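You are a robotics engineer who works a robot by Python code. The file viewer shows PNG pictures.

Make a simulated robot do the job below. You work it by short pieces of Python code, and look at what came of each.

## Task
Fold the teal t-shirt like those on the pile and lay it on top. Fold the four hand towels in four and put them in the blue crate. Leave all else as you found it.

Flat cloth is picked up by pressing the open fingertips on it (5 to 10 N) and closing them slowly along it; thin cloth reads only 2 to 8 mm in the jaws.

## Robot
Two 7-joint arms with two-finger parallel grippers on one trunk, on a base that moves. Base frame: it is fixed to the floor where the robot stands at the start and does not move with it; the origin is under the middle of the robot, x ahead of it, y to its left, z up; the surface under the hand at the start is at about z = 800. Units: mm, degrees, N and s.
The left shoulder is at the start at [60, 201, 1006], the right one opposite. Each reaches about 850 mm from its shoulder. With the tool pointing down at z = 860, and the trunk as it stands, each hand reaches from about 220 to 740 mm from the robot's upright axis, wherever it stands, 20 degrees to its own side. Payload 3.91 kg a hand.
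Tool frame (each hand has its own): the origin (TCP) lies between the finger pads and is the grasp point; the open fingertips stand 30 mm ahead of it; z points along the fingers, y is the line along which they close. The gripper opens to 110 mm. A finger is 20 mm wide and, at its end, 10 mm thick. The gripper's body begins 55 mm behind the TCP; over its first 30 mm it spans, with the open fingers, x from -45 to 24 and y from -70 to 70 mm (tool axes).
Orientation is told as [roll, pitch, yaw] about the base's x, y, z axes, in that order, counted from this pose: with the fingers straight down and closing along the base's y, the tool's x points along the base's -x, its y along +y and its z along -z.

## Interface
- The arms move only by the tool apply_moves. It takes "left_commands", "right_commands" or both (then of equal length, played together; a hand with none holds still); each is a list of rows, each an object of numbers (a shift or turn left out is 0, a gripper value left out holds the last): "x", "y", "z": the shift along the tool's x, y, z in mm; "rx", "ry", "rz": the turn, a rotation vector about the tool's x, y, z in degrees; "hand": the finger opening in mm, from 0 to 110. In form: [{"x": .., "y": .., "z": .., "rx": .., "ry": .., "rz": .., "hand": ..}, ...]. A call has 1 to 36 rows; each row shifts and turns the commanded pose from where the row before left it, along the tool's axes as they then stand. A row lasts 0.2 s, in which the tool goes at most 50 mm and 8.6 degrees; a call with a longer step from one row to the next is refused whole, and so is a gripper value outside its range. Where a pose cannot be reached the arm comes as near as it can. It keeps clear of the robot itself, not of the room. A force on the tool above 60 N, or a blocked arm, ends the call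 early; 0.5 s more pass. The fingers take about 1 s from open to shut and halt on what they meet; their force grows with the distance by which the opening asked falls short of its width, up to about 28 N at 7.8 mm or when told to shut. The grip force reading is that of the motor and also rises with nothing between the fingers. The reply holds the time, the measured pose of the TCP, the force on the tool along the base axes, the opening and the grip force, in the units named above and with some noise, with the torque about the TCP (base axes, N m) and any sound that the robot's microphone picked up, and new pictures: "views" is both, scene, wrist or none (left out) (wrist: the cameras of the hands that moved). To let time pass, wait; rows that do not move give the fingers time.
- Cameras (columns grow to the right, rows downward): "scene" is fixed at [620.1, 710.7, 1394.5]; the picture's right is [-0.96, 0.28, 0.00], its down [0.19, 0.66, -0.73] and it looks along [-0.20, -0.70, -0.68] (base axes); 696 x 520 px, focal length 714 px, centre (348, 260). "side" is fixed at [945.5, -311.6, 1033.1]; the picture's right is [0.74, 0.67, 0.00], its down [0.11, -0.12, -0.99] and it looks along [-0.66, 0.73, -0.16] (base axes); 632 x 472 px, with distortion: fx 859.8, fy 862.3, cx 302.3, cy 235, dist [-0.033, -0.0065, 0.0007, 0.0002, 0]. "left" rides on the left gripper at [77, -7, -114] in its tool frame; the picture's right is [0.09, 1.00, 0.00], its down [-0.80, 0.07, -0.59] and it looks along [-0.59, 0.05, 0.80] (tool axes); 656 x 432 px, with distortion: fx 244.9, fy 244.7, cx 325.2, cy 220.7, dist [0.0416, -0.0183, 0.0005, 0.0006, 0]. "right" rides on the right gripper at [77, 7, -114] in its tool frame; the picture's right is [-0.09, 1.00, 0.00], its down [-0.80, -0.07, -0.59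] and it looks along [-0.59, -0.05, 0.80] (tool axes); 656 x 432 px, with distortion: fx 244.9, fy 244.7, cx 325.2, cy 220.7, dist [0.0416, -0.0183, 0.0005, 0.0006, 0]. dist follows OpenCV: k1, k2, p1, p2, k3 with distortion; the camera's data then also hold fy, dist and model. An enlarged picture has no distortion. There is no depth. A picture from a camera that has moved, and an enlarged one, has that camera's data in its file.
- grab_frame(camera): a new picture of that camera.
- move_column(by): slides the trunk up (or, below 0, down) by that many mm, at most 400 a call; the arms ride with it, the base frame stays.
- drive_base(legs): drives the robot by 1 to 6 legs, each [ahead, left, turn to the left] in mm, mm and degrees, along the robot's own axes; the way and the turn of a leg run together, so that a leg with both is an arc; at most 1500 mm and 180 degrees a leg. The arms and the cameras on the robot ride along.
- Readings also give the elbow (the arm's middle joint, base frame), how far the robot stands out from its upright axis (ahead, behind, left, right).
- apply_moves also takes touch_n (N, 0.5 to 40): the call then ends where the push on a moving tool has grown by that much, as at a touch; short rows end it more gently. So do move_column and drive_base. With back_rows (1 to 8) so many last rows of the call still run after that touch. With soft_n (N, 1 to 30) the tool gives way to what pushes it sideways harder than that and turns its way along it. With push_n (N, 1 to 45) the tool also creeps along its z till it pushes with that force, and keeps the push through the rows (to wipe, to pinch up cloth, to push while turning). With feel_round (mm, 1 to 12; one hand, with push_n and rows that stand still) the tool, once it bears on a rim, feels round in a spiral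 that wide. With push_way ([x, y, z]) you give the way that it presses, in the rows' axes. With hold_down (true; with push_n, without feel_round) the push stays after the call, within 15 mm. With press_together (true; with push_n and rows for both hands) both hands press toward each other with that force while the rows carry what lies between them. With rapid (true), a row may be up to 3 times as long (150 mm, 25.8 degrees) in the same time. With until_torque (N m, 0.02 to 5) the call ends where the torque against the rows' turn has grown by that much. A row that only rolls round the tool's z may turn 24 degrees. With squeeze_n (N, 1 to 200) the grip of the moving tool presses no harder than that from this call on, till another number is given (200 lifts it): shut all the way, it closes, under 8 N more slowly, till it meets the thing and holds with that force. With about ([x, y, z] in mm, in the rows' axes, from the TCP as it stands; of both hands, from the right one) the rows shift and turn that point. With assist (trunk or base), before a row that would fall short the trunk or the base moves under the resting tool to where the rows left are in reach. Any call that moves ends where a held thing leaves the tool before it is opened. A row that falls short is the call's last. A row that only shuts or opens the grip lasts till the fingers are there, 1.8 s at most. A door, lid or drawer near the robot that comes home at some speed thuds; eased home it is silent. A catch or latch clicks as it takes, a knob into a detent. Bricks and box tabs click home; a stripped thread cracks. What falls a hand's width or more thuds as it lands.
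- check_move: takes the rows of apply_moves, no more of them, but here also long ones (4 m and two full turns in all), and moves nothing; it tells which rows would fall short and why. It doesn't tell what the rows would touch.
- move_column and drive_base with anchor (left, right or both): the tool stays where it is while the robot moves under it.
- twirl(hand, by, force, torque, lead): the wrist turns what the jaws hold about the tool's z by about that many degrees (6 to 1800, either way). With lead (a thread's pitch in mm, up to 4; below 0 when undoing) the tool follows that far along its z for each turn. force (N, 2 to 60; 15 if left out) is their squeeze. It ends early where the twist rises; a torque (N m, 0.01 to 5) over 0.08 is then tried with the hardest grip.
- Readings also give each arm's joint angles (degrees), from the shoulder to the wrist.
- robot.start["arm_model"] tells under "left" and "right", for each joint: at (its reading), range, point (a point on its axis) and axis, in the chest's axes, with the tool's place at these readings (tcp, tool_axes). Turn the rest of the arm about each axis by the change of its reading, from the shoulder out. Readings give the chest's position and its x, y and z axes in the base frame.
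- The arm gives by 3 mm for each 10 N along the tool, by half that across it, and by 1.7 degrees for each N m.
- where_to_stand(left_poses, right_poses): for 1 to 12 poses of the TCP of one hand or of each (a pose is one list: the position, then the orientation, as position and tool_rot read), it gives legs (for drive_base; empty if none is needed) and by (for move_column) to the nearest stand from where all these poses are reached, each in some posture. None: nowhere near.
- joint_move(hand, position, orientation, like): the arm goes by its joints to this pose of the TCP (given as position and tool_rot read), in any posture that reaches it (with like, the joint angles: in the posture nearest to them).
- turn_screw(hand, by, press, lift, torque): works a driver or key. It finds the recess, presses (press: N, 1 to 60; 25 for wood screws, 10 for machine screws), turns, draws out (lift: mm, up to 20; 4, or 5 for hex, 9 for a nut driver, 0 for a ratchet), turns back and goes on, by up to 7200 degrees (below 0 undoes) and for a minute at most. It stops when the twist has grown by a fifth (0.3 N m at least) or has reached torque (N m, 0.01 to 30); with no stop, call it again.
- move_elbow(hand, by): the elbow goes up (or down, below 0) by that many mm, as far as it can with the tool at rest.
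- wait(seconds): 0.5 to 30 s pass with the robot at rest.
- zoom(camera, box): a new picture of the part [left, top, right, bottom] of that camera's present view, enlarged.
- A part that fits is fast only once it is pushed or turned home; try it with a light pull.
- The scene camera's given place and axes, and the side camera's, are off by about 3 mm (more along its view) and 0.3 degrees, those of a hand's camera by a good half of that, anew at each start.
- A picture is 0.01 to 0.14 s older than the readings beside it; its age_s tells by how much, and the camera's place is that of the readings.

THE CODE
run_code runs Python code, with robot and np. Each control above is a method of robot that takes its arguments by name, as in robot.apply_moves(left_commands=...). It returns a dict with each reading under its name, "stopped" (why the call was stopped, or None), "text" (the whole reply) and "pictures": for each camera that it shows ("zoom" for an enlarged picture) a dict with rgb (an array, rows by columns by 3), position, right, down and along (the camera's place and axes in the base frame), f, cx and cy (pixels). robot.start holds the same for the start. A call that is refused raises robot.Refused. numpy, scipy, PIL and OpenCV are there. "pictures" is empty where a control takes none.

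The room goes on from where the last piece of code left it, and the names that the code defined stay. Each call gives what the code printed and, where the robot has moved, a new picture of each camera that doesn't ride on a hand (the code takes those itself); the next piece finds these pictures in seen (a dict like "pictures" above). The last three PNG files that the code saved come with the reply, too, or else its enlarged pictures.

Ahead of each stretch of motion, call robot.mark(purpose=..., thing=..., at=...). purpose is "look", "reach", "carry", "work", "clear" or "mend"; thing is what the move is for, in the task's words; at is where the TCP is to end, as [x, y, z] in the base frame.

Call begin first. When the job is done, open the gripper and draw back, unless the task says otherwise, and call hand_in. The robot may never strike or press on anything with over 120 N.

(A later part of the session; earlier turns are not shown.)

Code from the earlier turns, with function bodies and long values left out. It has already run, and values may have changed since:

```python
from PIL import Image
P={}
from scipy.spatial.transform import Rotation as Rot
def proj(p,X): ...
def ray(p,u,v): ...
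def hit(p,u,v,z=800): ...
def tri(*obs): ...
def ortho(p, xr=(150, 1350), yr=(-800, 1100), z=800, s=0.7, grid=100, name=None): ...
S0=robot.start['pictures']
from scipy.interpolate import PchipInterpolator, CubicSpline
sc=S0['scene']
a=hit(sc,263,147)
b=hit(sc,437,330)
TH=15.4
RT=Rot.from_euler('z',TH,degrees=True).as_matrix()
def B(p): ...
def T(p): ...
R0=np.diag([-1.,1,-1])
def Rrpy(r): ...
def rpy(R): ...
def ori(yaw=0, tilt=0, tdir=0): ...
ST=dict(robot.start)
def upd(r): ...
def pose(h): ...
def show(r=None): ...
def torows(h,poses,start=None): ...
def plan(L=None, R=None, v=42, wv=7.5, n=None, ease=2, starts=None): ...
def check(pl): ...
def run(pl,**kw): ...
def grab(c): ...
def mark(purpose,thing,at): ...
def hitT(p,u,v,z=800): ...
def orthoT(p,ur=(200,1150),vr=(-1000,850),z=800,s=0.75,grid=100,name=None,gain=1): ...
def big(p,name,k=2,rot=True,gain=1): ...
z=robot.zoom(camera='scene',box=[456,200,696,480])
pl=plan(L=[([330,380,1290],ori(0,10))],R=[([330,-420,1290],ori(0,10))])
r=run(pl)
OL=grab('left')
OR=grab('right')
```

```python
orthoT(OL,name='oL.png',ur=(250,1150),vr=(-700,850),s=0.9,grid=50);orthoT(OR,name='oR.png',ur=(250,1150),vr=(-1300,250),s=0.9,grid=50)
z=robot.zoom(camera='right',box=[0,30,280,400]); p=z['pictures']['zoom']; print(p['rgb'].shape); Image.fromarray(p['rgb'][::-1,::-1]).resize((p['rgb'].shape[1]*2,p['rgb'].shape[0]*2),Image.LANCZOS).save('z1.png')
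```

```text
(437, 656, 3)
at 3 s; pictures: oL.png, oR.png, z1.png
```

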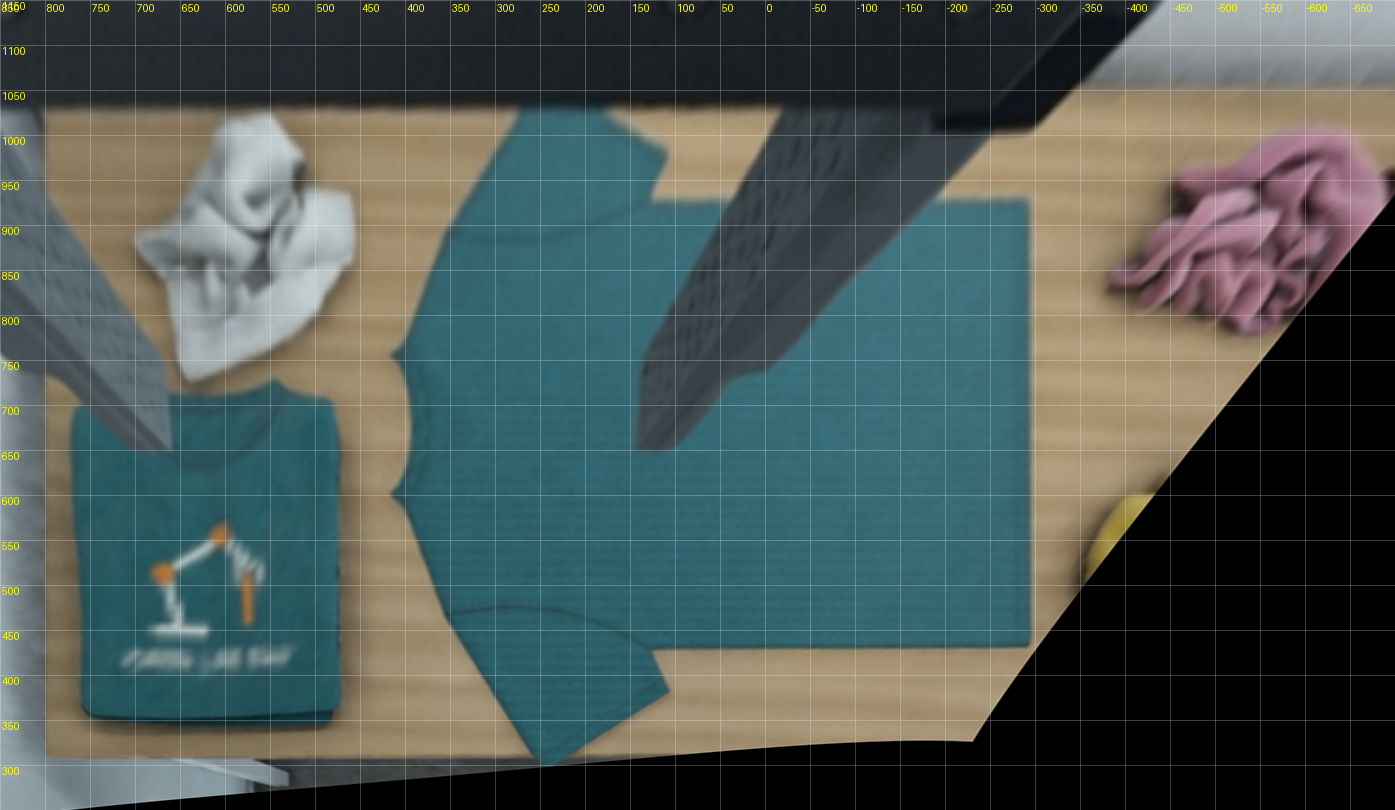

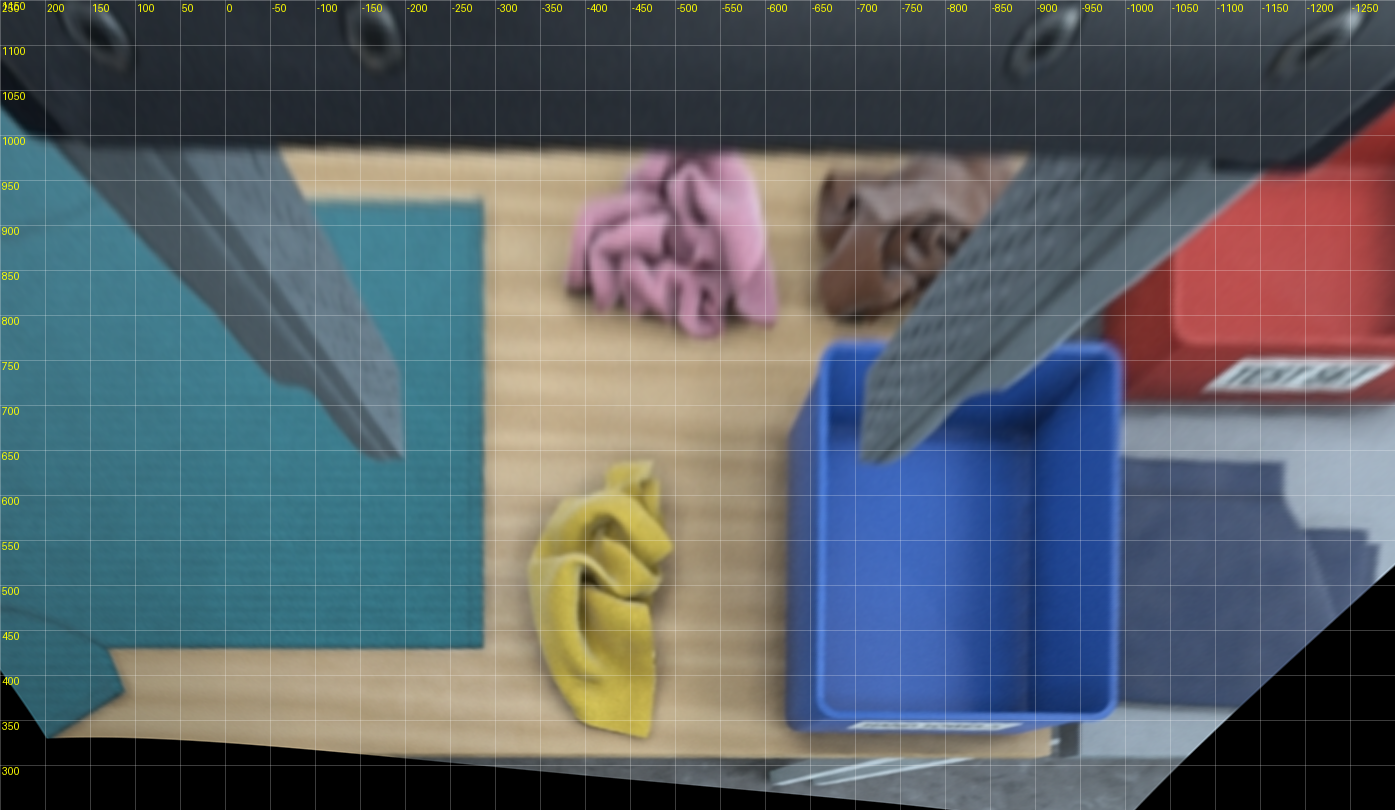

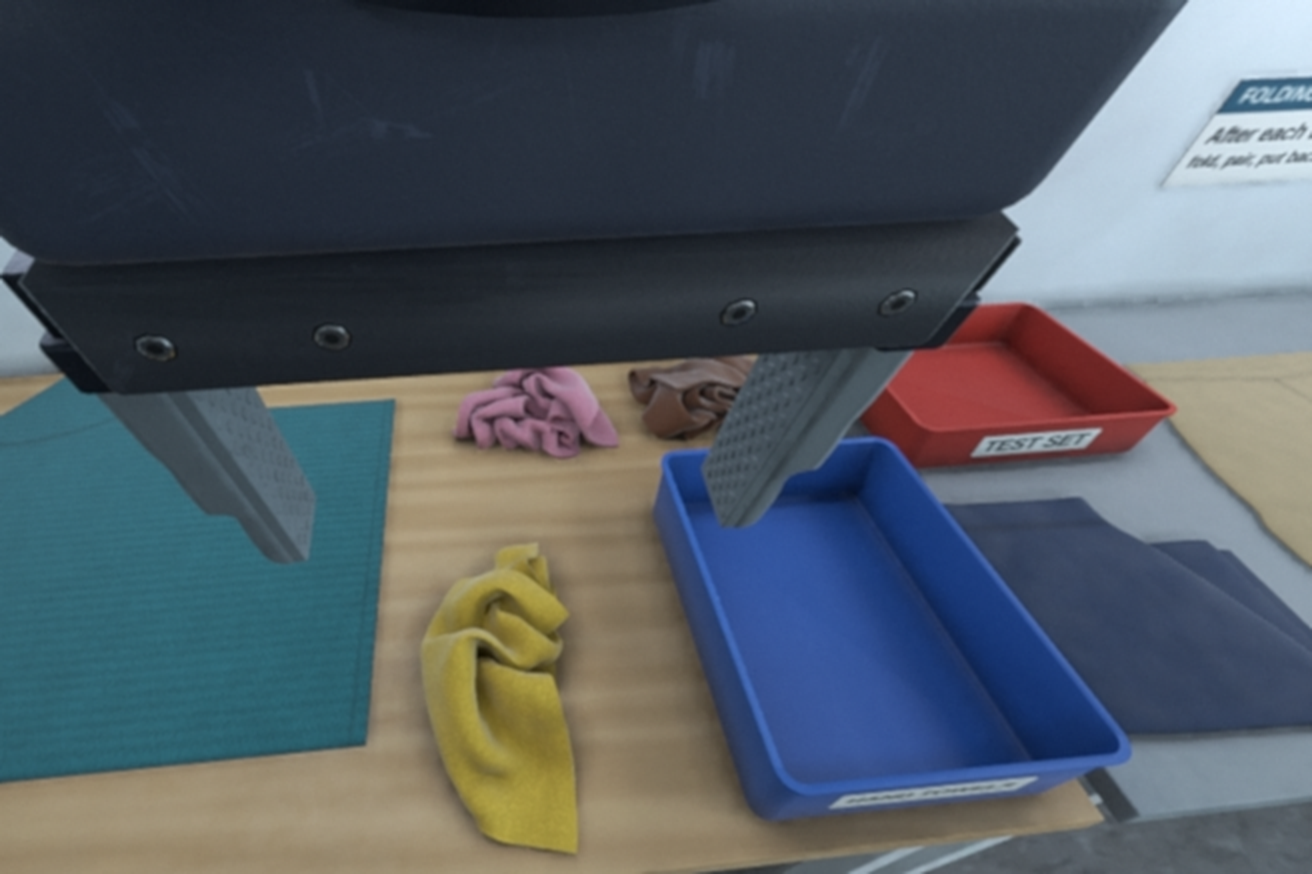

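```python
SC=grab('scene');SD=grab('side')
big(SC,'sc.png',2,gain=1.5);big(SD,'sd.png',2,gain=1.7)
def triT(*o):
    X,e=tri(*o); return T(X).round(1),np.round(e,1)
print('orange dot',triT((SD,467,233.5),(OL,405.5,147.5)))
print('near right corner top',triT((SD,328.5,250),(OL,374,57.5)))
print('near left corner top',triT((SD,399,218),(OL,509,65.5)))
print('collar tip',triT((SD,614,264),(OL,369,194.5)))
print('far right',triT((SD,574,262),(OL,351,187)))
print('crate rim far-left',triT((SC,17,33),(OR,258,206)))
orthoT(OL,name='oL.png',ur=(280,780),vr=(400,850),s=2,grid=50,z=835)
```

```text
orange dot (array([520.5, 582. , 849.3]), array([7.7, 7.7]))
near right corner top (array([358.3, 470.3, 827.6]), array([0.5, 0.5]))
near left corner top (array([354. , 735.9, 833.4]), array([5.4, 5.4]))
collar tip (array([708.4, 539.7, 825.1]), array([3.4, 3.4]))
far right (array([672.2, 477.8, 837.1]), array([0.7, 0.7]))
crate rim far-left (array([ 673.6, -627.4,  902. ]), array([0.6, 0.6]))
at 3 s; pictures: sc.png, sd.png, oL.png
```

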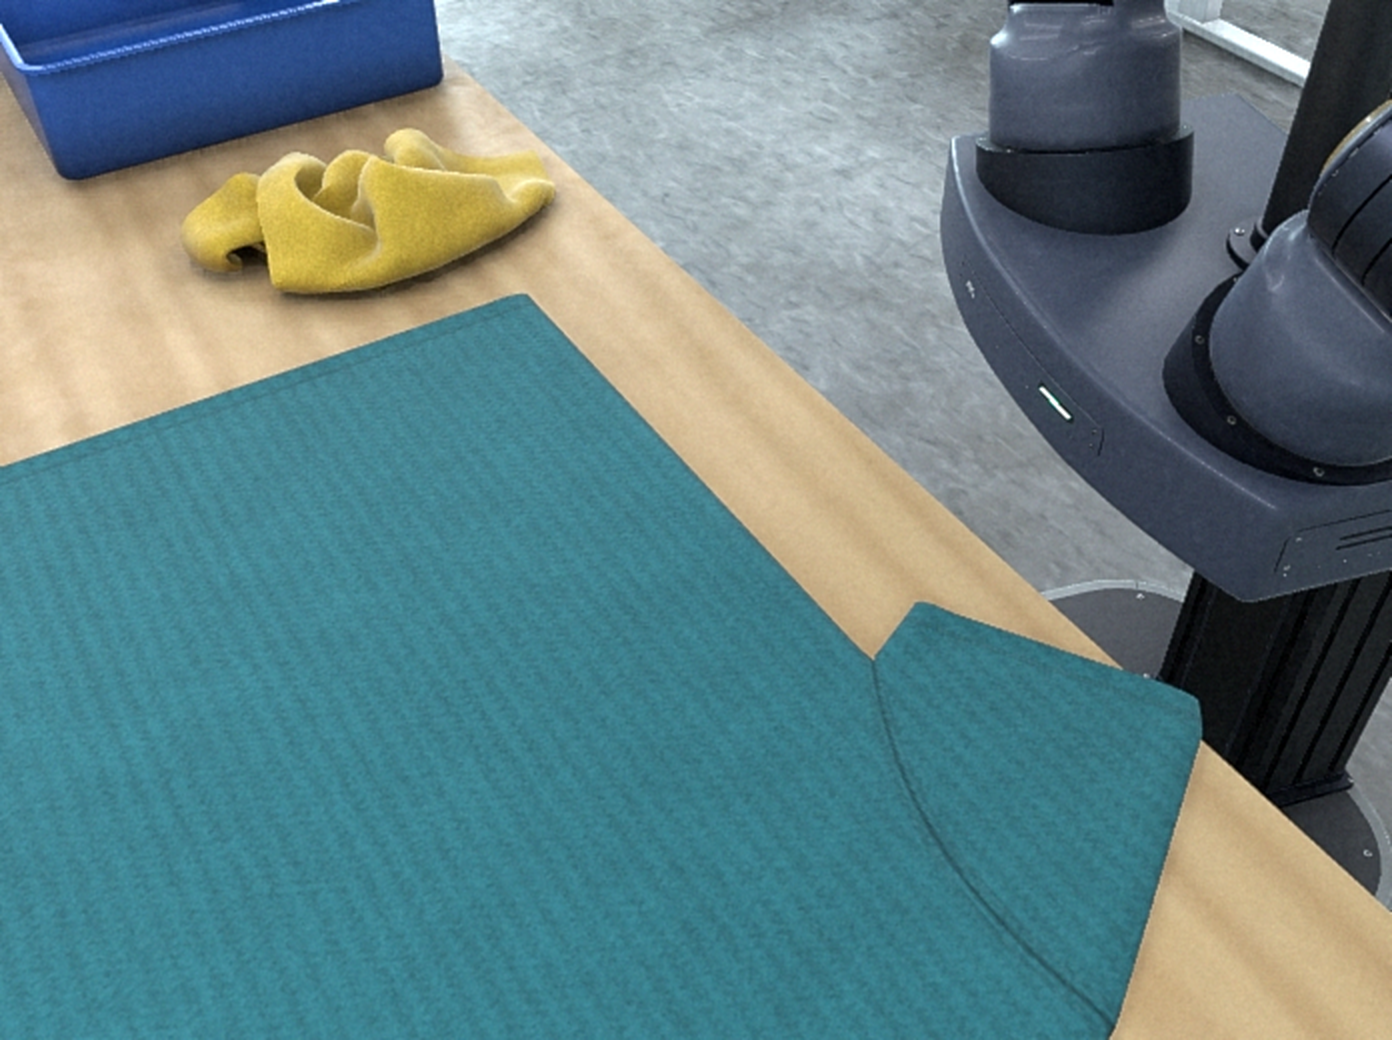

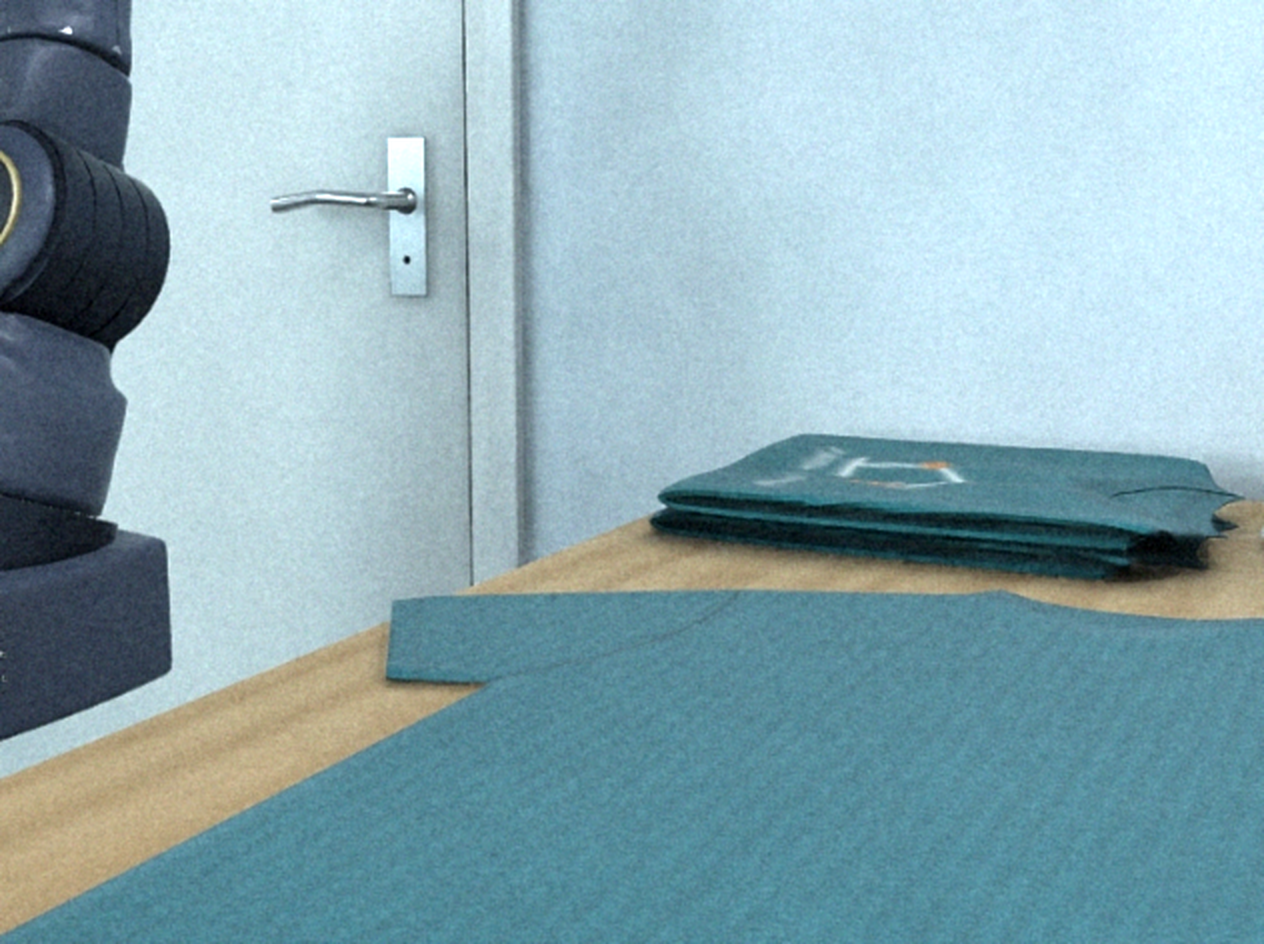

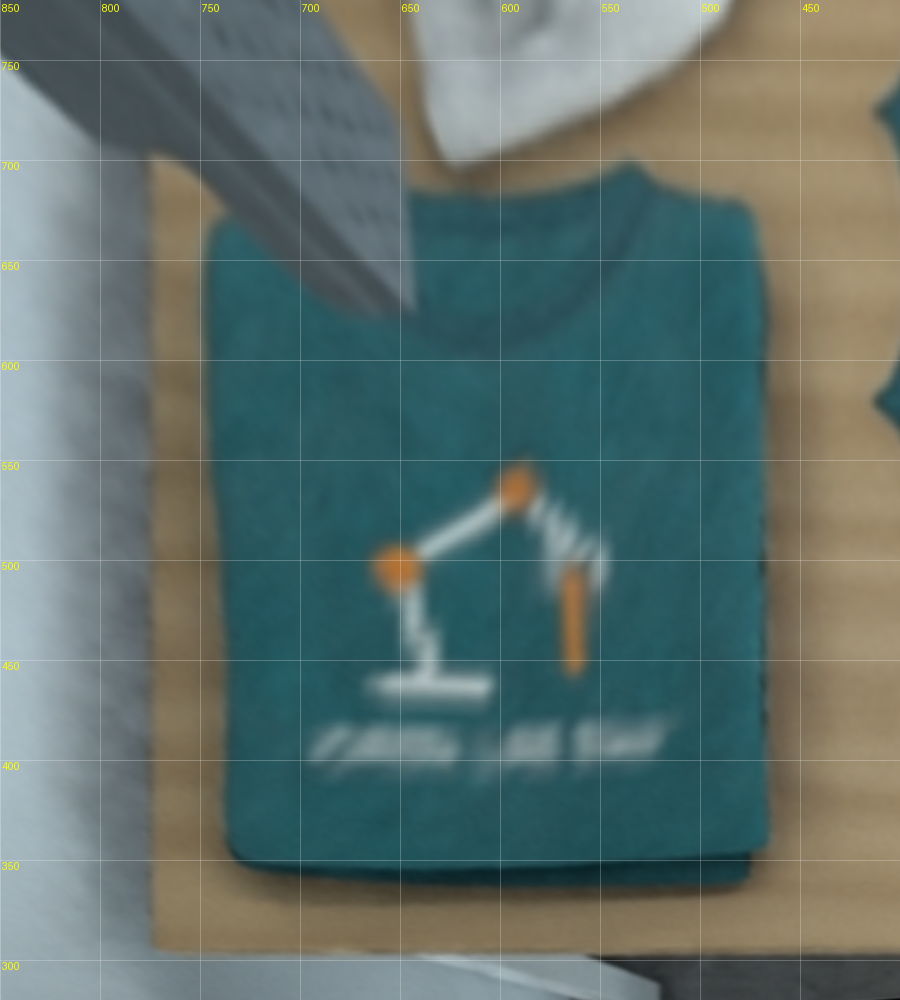

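```python
print('slab bottom corner',tri((SD,86,334),(SC,622,300)))
print('slab top corner',tri((SD,83,270),(SC,636,253)))
zt=tri((SD,83,270),(SC,636,253))[0][2]
for uv in[(636,253),(590,228),(550,197),(515,160),(490,122),(478,90),(476,70)]: print(hit(SC,*uv,zt).round())
print('column base',[hit(SC,*uv,z).round() for uv in[(640,404),(676,392),(690,440),(560,290)] for z in(200,300)])
def W(p,R): return [float(x) for x in np.r_[B(p),rpy(R)]]
def stand(L=None,R=None):
    k={}
    if L:k['left_poses']=[W(*a) for a in L]
    if R:k['right_poses']=[W(*a) for a in R]
    r=robot.where_to_stand(**k); print(r['text']); return r
stand(L=[([335,228,830],ori(0,15)),([750,228,850],ori(0,-20))],R=[([440,-270,830],ori(0,15)),([640,-270,850],ori(0,-30))])
stand(L=[([1015,228,826],ori(0,30)),([610,228,850],ori(0,50))],R=[([920,-270,830],ori(0,10)),([720,-270,850],ori(0,50))])
```

```text
slab bottom corner (array([131.51141869, 225.81337478, 764.45898593]), [1.0271188467238683, 1.0271188467238717])
slab top corner (array([134.28243517, 223.2755267 , 839.76341882]), [1.6267844024974616, 1.6267844024975067])
[132. 221. 840.]
[160. 167. 840.]
[178. 100. 840.]
[184.  14. 840.]
[177. -82. 840.]
[ 157. -170.  840.]
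[ 134. -228.  840.]
column base [array([-184.,   55.,  200.]), array([-117.,  110.,  300.]), array([-272.,   50.,  200.]), array([-197.,  105.,  300.]), array([-229.,  156.,  200.]), array([-158.,  202.,  300.]), array([-187., -280.,  200.]), array([-119., -197.,  300.])]
legs: [[300.0, 0.0, 0.0]]
by: -200.0
legs: [[375.0, 0.0, 0.0]]
by: 100.0
at 3 s; pictures: scene, side
```

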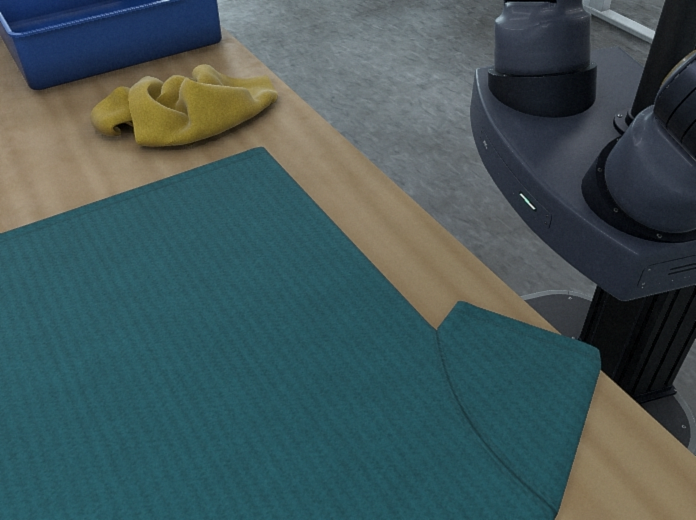

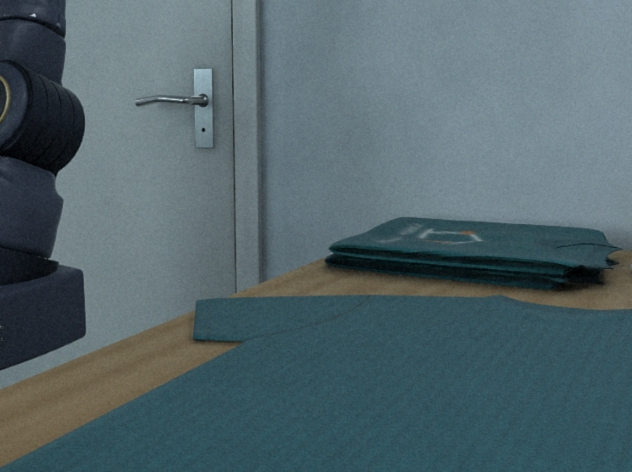

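```python
def rob():
    x,y,h=ST['robot x, y, heading']; p=T([x,y,0]); return p[0],p[1],h-TH
def drive(u,v,hd=0,**kw):
    u0,v0,h0=rob(); th=np.radians(hd-h0); a=np.radians(h0)+th/2
    d=np.array([[np.cos(a),np.sin(a)],[-np.sin(a),np.cos(a)]])@np.array([u-u0,v-v0])/np.sinc(th/2/np.pi)
    r=upd(robot.drive_base(legs=[[float(d[0]),float(d[1]),float(hd-h0)]],**kw)); 
    if r['stopped']: print('STOPPED',r['stopped'])
    return r
mark('reach','teal t-shirt',[338,228,836])
r=drive(90,-20,0); print(r['text']); show()
pl=plan(L=[([338,228,900],ori(0)),([338,228,830],ori(0)),([540,228,1000],ori(0)),([745,228,840],ori(0,-10))],
        R=[([442,-258,900],ori(0)),([442,-258,830],ori(0)),([540,-258,910],ori(0,-15)),([638,-258,835],ori(0,-30))]); c=check(pl)
```

```text
time_s: 5.2
left_position: [175.7, 501.0, 1290.2]
left_tool_rot: [0.2, -10.2, 30.8]
left_contact_force: [0.0, 0.0, 0.3]
left_moment: [-0.01, 0.01, 0.0]
left_grip_width: 109.9
left_grip_force: 0.1
left_joint angles: [16.3, -15.8, -4.7, 62.4, -20.5, 113.8, -19.1]
left_elbow: [-17.0, 277.0, 1320.0]
right_position: [585.6, -184.8, 1289.9]
right_tool_rot: [0.0, -10.3, 30.6]
right_contact_force: [-0.1, -0.2, 0.1]
right_moment: [0.0, -0.01, 0.01]
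right_grip_width: 109.9
right_grip_force: 0.1
right_joint angles: [-20.5, 13.1, -19.1, 44.3, -14.3, 113.0, -21.4]
right_elbow: [292.0, -237.0, 1324.0]
trunk travel left (down, up): [-450.0, 140.0]
robot x, y, heading: [85.0, 5.3, 15.5]
stands out: [460.0, 290.0, 520.0, 390.0]
chest position: [88.3, 7.0, 1005.6]
chest axes: [[0.9635, 0.2676, -0.0008], [-0.2676, 0.9635, -0.0002], [0.0007, 0.0004, 1.0]]
left T [ 302.4  436.4 1290.2] rpyT [  0.2 -10.2  15.4] F [0.  0.  0.3] w 109.9 gf 0.1 q [16.3, -15.8, -4.7, 62.4, -20.5, 113.8, -19.1] elb [  57.  272. 1320.]
right T [ 515.5 -333.7 1289.9] rpyT [ -0.  -10.3  15.2] F [-0.1 -0.2  0.1] w 109.9 gf 0.1 q [-20.5, 13.1, -19.1, 44.3, -14.3, 113.0, -21.4] elb [ 219. -306. 1324.]
t 5.2 robot [ 83.4 -17.5] 0.1 chest z 1005.6 [460.0, 290.0, 520.0, 390.0]
28 rows: every row is in reach
at 5 s; pictures: scene, side
```

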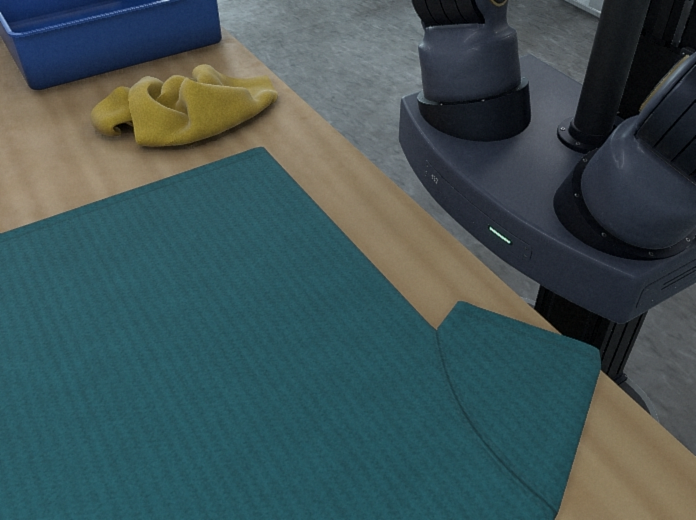

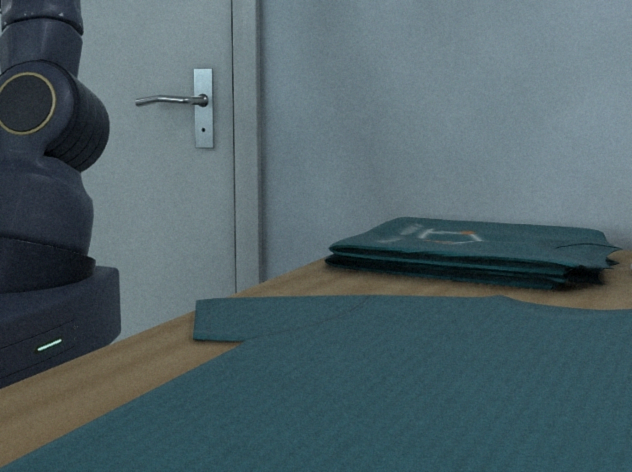

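```python
mark('reach','teal t-shirt',[339,224,838])
pl=plan(L=[([339,224,920],ori(0),44),([339,224,838],ori(0),44)],R=[([443,-258,920],ori(0),44),([443,-258,838],ori(0),44)])
r=run(pl); show(r)
def zoomat(cam,pT,half=60,name='z.png',k=1.3,gain=1.3):
    p=grab(cam); c=proj(p,B(pT)); H,Wd=p['rgb'].shape[:2]; hy=half*H/Wd
    cx=np.clip(c[0],half,Wd-half);cy=np.clip(c[1],hy,H-hy)
    z=robot.zoom(camera=cam,box=[int(cx-half),int(cy-hy),int(cx+half),int(cy+hy)])['pictures']['zoom']; big(z,name,k,gain=gain); return z
a=grab('left');b=grab('right');big(a,'left.png',1.5);big(b,'right.png',1.5)
```

```text
left T [338.6 224.1 838. ] rpyT [ 0.1  0.1 -0. ] F [ 0.3 -0.2  0.1] w 44.1 gf 0.0 q [16.2, 10.8, 9.9, 144.6, -46.6, 30.9, 35.1] elb [ 206.  316. 1311.]
right T [ 442.9 -258.2  837.8] rpyT [ 0.   0.  -0.1] F [ 0.1 -0.   0.1] w 43.8 gf 0.0 q [-14.7, 23.9, -23.0, 125.2, -20.7, 31.9, 11.5] elb [ 280. -292. 1308.]
t 9.3 robot [ 83.4 -17.5] 0.1 chest z 1005.5 [410.0, 290.0, 400.0, 330.0]
at 9 s; pictures: scene, side, left.png, right.png
```

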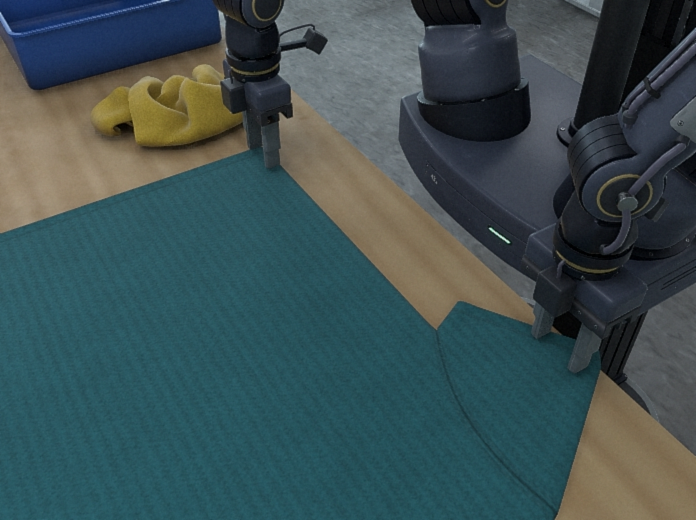

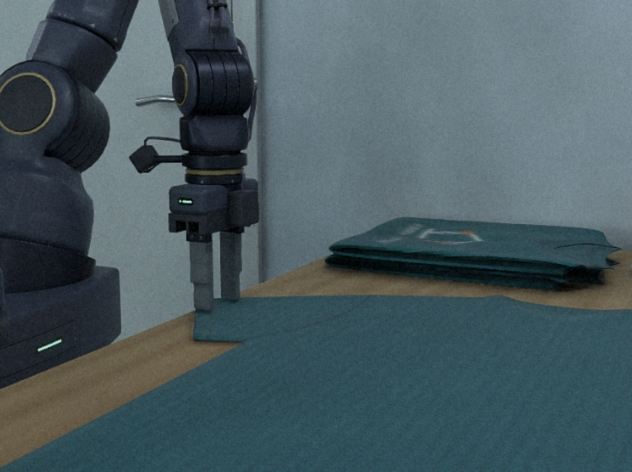

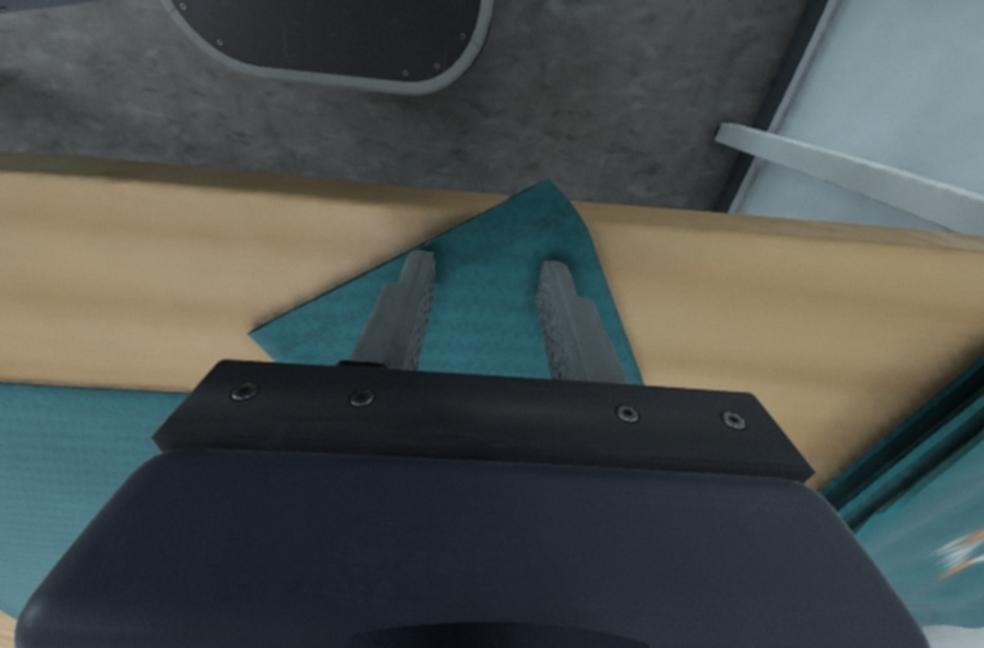

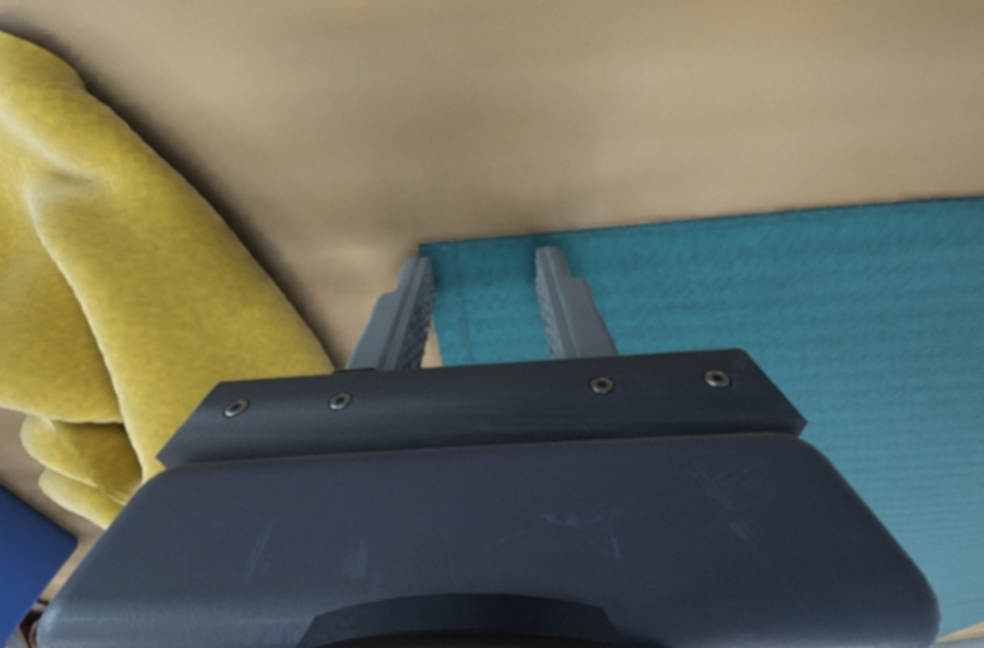

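```python
print(hitT(b,419/1.5,243/1.5,802), hitT(a,549/1.5,181/1.5,802), hitT(a,249/1.5,334/1.5,802))
def pinchrows(h,w0,shift=(0,0,0),step=5.5,pre=(0,0,0),tail=3):
    p,R=pose(h); n=int(np.ceil(w0/step)); d=R.T@B(shift)/n; e=R.T@B(pre)
    rows=[dict(x=float(e[0]),y=float(e[1]),z=float(e[2]))]+[dict(x=0.)]
    rows+=[dict(x=float(d[0]),y=float(d[1]),z=float(d[2]),hand=float(w0*(1-(i+1)/n))) for i in range(n)]
    return rows+[dict(x=0.)]*tail
mark('reach','teal t-shirt',[443,-232,830])
r=run(plan(L=[([340,226,834],ori(0))],R=[([443,-253,834],ori(0))],n=1))
r=run({'left':pinchrows('left',44),'right':pinchrows('right',44,(0,20,0))},push_n=7); print(r['text']); show()
a=grab('left');b=grab('right');big(a,'left.png',1.5);big(b,'right.png',1.5)
zoomat('side',[340,226,810],70,'z.png');
```

```text
[ 427.15332056 -286.48873754  802.        ] [297.5428401  244.57931615 802.        ] [384.959819   106.42213356 802.        ]
time_s: 12.8
left_position: [267.7, 307.8, 832.3]
left_tool_rot: [0.1, -0.1, 15.3]
left_contact_force: [-0.2, -1.5, 8.7]
left_mean force: [0.07, -0.69, 7.84]
left_moment: [-0.05, 0.01, 0.01]
left_grip_width: 4.2
left_grip_force: 8.2
left_joint angles: [16.2, 12.3, 8.8, 144.5, -49.0, 29.5, 36.7]
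left_elbow: [123.0, 362.0, 1309.0]
right_position: [489.3, -106.9, 832.5]
right_tool_rot: [-0.2, 0.0, 15.4]
right_contact_force: [1.0, -1.1, 5.8]
right_mean force: [0.6, -1.77, 6.7]
right_moment: [-0.06, -0.08, -0.01]
right_grip_width: 5.6
right_grip_force: 2.8
right_joint angles: [-18.8, 26.6, -22.7, 125.6, -20.6, 30.7, 16.4]
right_elbow: [353.0, -189.0, 1306.0]
left joints allow a turn about the tool's z of: [220.0, -250.0]
right joints allow a turn about the tool's z of: [230.0, -220.0]
trunk travel left (down, up): [-450.0, 140.0]
robot x, y, heading: [85.0, 5.3, 15.5]
stands out: [410.0, 290.0, 400.0, 320.0]
chest position: [88.4, 6.8, 1005.5]
chest axes: [[0.9635, 0.2675, -0.0008], [-0.2675, 0.9635, 0.0], [0.0008, 0.0002, 1.0]]
left T [339.8 225.7 832.3] rpyT [ 0.1 -0.1 -0.1] F [-0.6 -1.4  8.7] w 4.2 gf 8.2 q [16.2, 12.3, 8.8, 144.5, -49.0, 29.5, 36.7] elb [ 215.  316. 1309.]
right T [ 443.3 -233.   832.5] rpyT [-0.2  0.   0. ] F [ 0.7 -1.3  5.8] w 5.6 gf 2.8 q [-18.8, 26.6, -22.7, 125.6, -20.6, 30.7, 16.4] elb [ 290. -276. 1306.]
t 12.8 robot [ 83.4 -17.5] 0.1 chest z 1005.5 [410.0, 290.0, 400.0, 320.0]
at 13 s; pictures: scene, side, left.png, right.png, z.png
```

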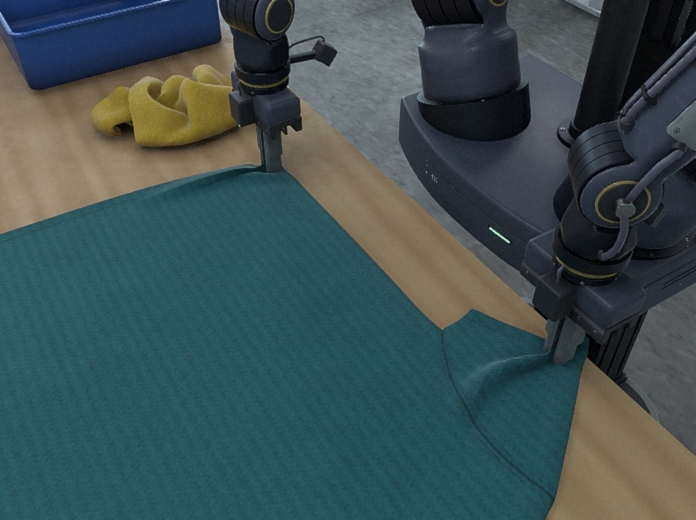

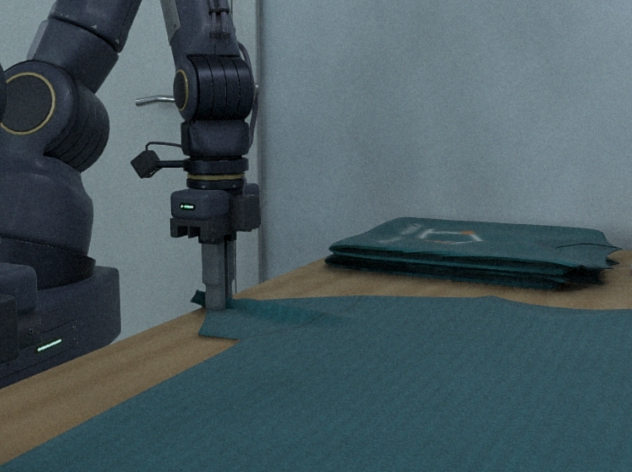

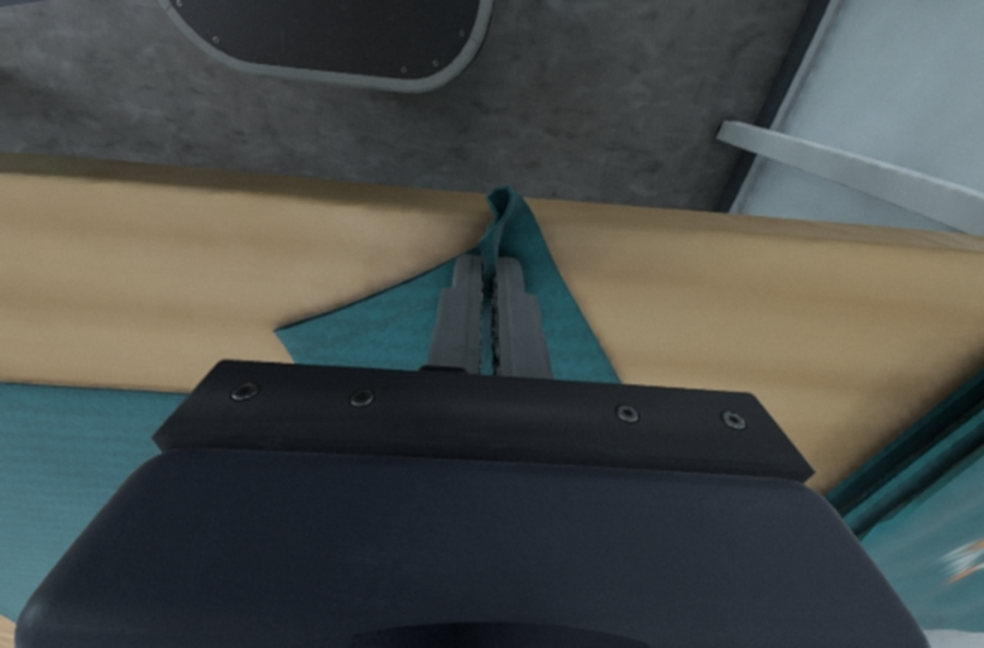

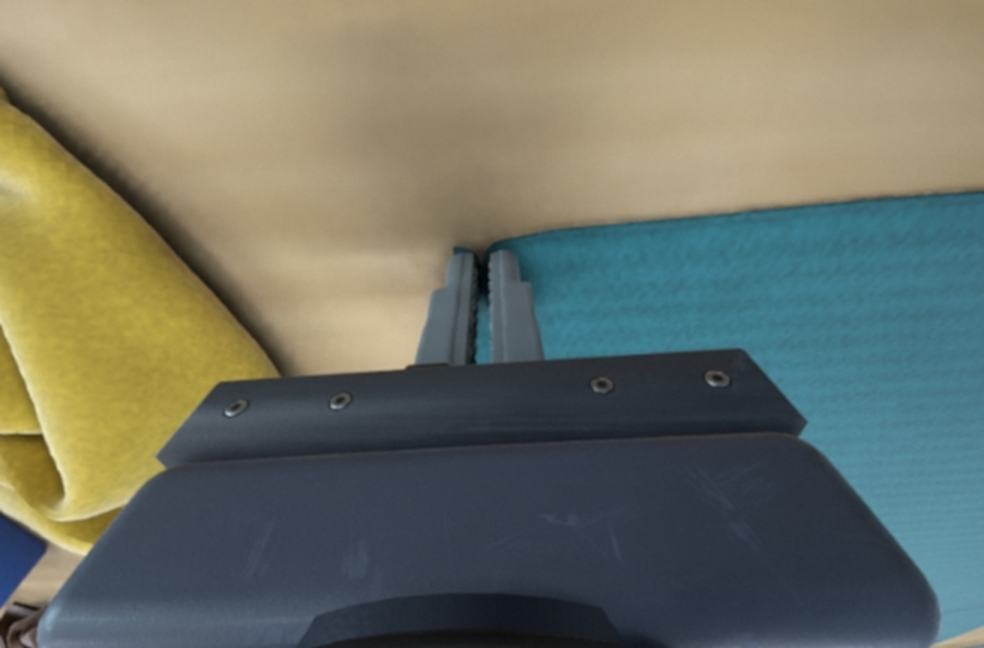

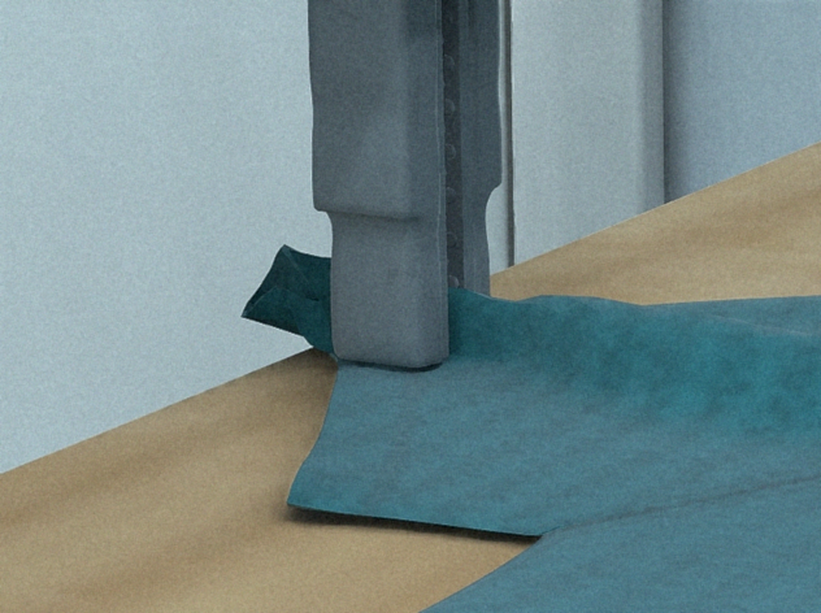

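```python
def tip2tcp(tip,R): return np.asarray(tip,float)-30*T(R[:,2])
def tipT(h):
    p,R=pose(h); return T(p+30*R[:,2])
def arc(p0,p1,hgt,o,phis=(20,45,70,90,110,135,160,180)):
    # fingertip arc from p0 to p1; o(f) gives the orientation
    p0=np.array(p0,float);p1=np.array(p1,float);w=[]
    for ph in phis:
        f=(1-np.cos(np.radians(ph)))/2; p=p0+(p1-p0)*f; p[2]+=hgt*np.sin(np.radians(ph)); R=o(ph/180); w.append((tip2tcp(p,R),R))
    return w
Lw=arc(tipT('left'),[737,226,818],150,lambda f:ori(0,-12*f));Rw=arc(tipT('right'),[634,-233,814],72,lambda f:ori(0,-35*f))
pl=plan(L=Lw,R=Rw,v=28); c=check(pl)
if 'every row' in c['text']:
    mark('work','teal t-shirt',Lw[-1][0]); r=run(pl); show(r)
a=grab('left');b=grab('right');big(a,'left.png',1.5);big(b,'right.png',1.5); orthoT(grab('scene'),ur=(280,950),vr=(-400,500),s=1.3,grid=50,name='oS.png',z=803,gain=1.3);
```

```text
22 rows: every row is in reach
left T [742.9 227.4 846. ] rpyT [-0.2 11.8  0.1] F [-0.7 -0.3  1. ] w 4.2 gf 7.7 q [4.3, 75.2, 12.1, 21.1, -31.3, 96.2, 2.0] elb [ 471.  238. 1078.]
right T [ 651.  -232.4  838.8] rpyT [ 0.2 35.   0.1] F [-0.7  1.5  6.4] w 3.1 gf 28.0 q [-2.9, 72.8, -14.8, 35.3, -5.7, 106.9, 0.6] elb [ 469. -236. 1105.]
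t 17.6 robot [ 83.3 -17.4] 0.1 chest z 1005.3 [740.0, 290.0, 320.0, 290.0]
at 19 s; pictures: scene, side, left.png, right.png, oS.png
```

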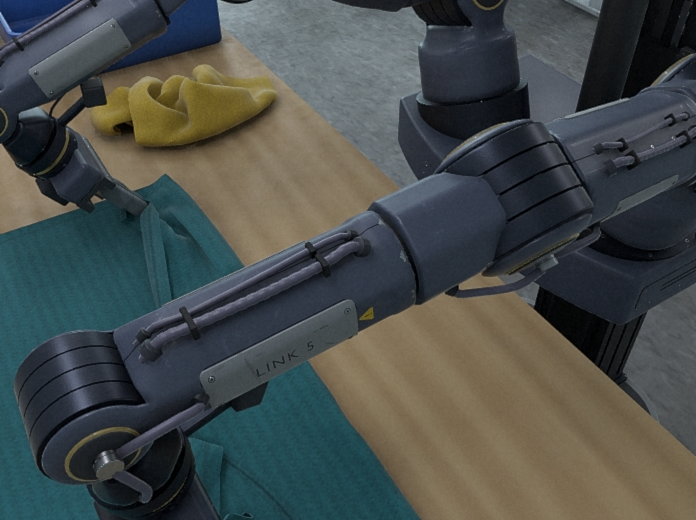

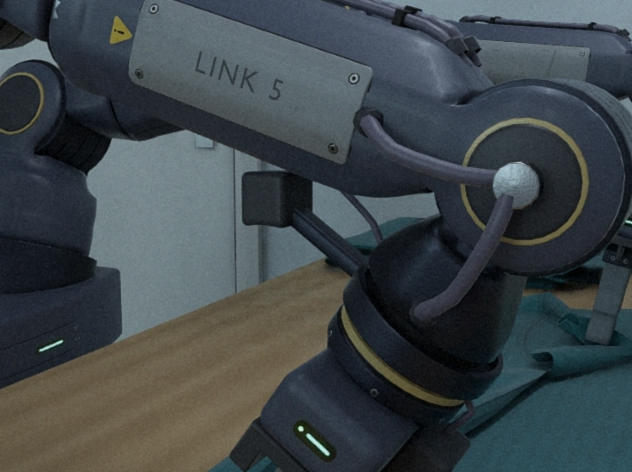

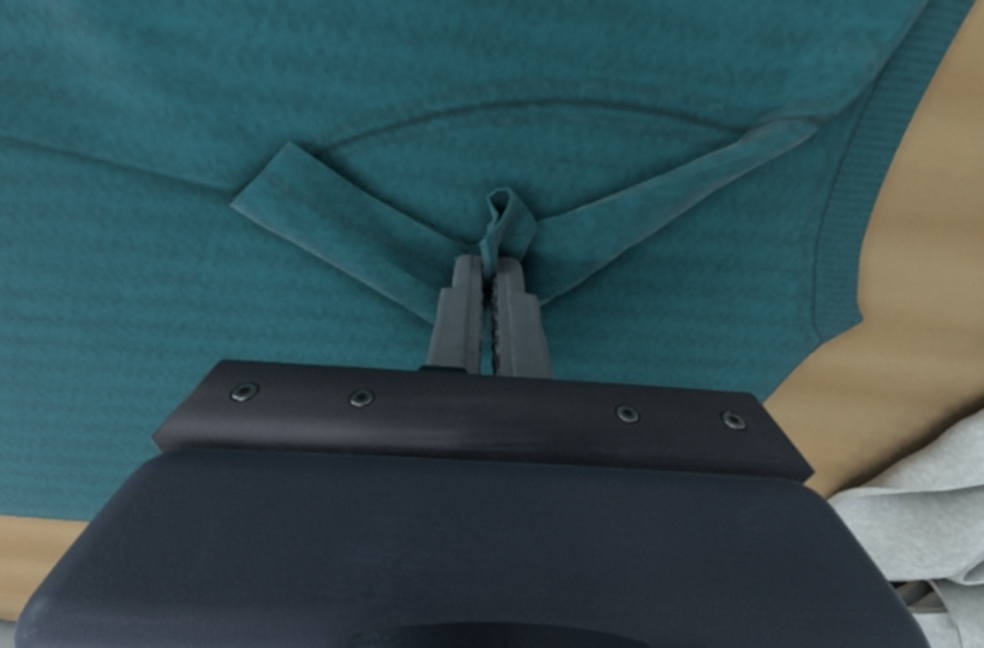

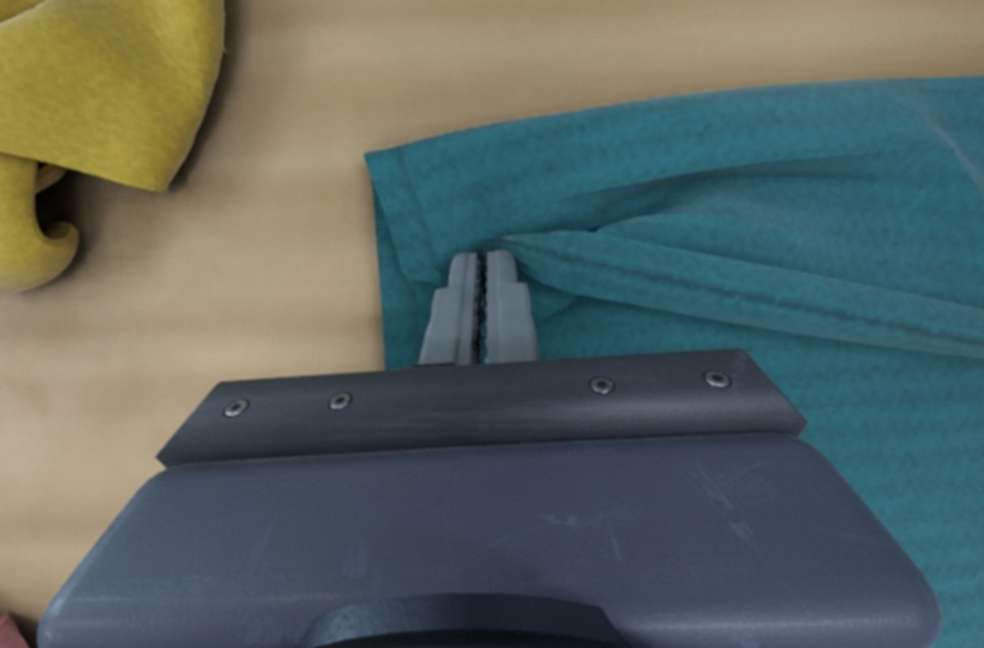

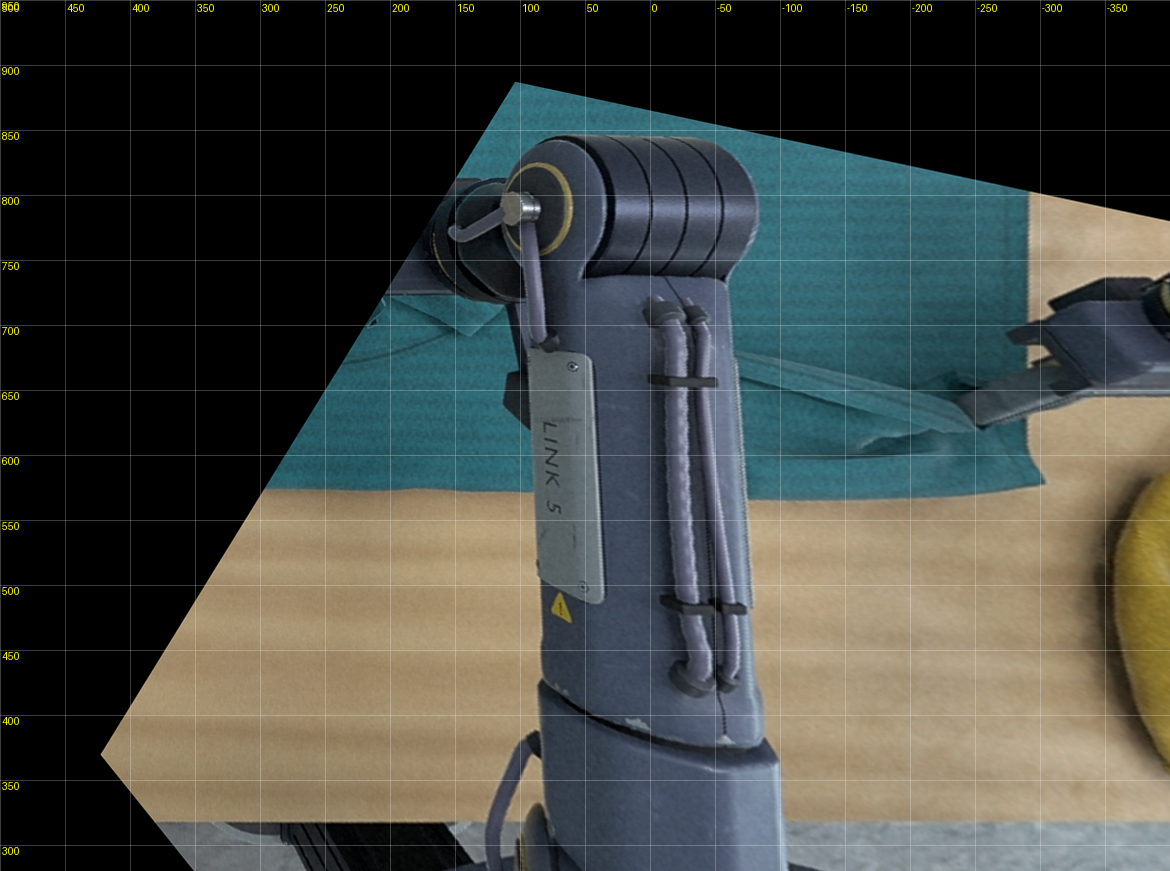

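```python
print('far collar tip now',hitT(a,861/1.5,321/1.5,802),' before',hitT(OL,654/2,398/2,802))
print('far edge',hitT(a,10/1.5,515/1.5,802),hitT(a,80/1.5,520/1.5,802))
print('hem corner',hitT(b,365/1.5,154/1.5,805),hitT(b,900/1.5,78/1.5,805),hitT(b,385/1.5,360/1.5,802))
orthoT(a,ur=(500,1000),vr=(-100,600),s=1.5,grid=50,name='oL.png',z=803,gain=1.3);orthoT(b,ur=(450,850),vr=(-450,100),s=2,grid=50,name='oR.png',z=803,gain=1.3);
```

```text
far collar tip now [748.02698601 417.83443648 802.        ]  before [755.09739877 415.91188409 802.        ]
far edge [925.73295358 -65.63475169 802.        ] [925.55254795 -20.18659511 802.        ]
hem corner [ 571.95548141 -285.47528828  805.        ] [562.18906574 -51.01326989 805.        ] [ 668.31911466 -285.2060996   802.        ]
at 19 s; pictures: oL.png, oR.png
```

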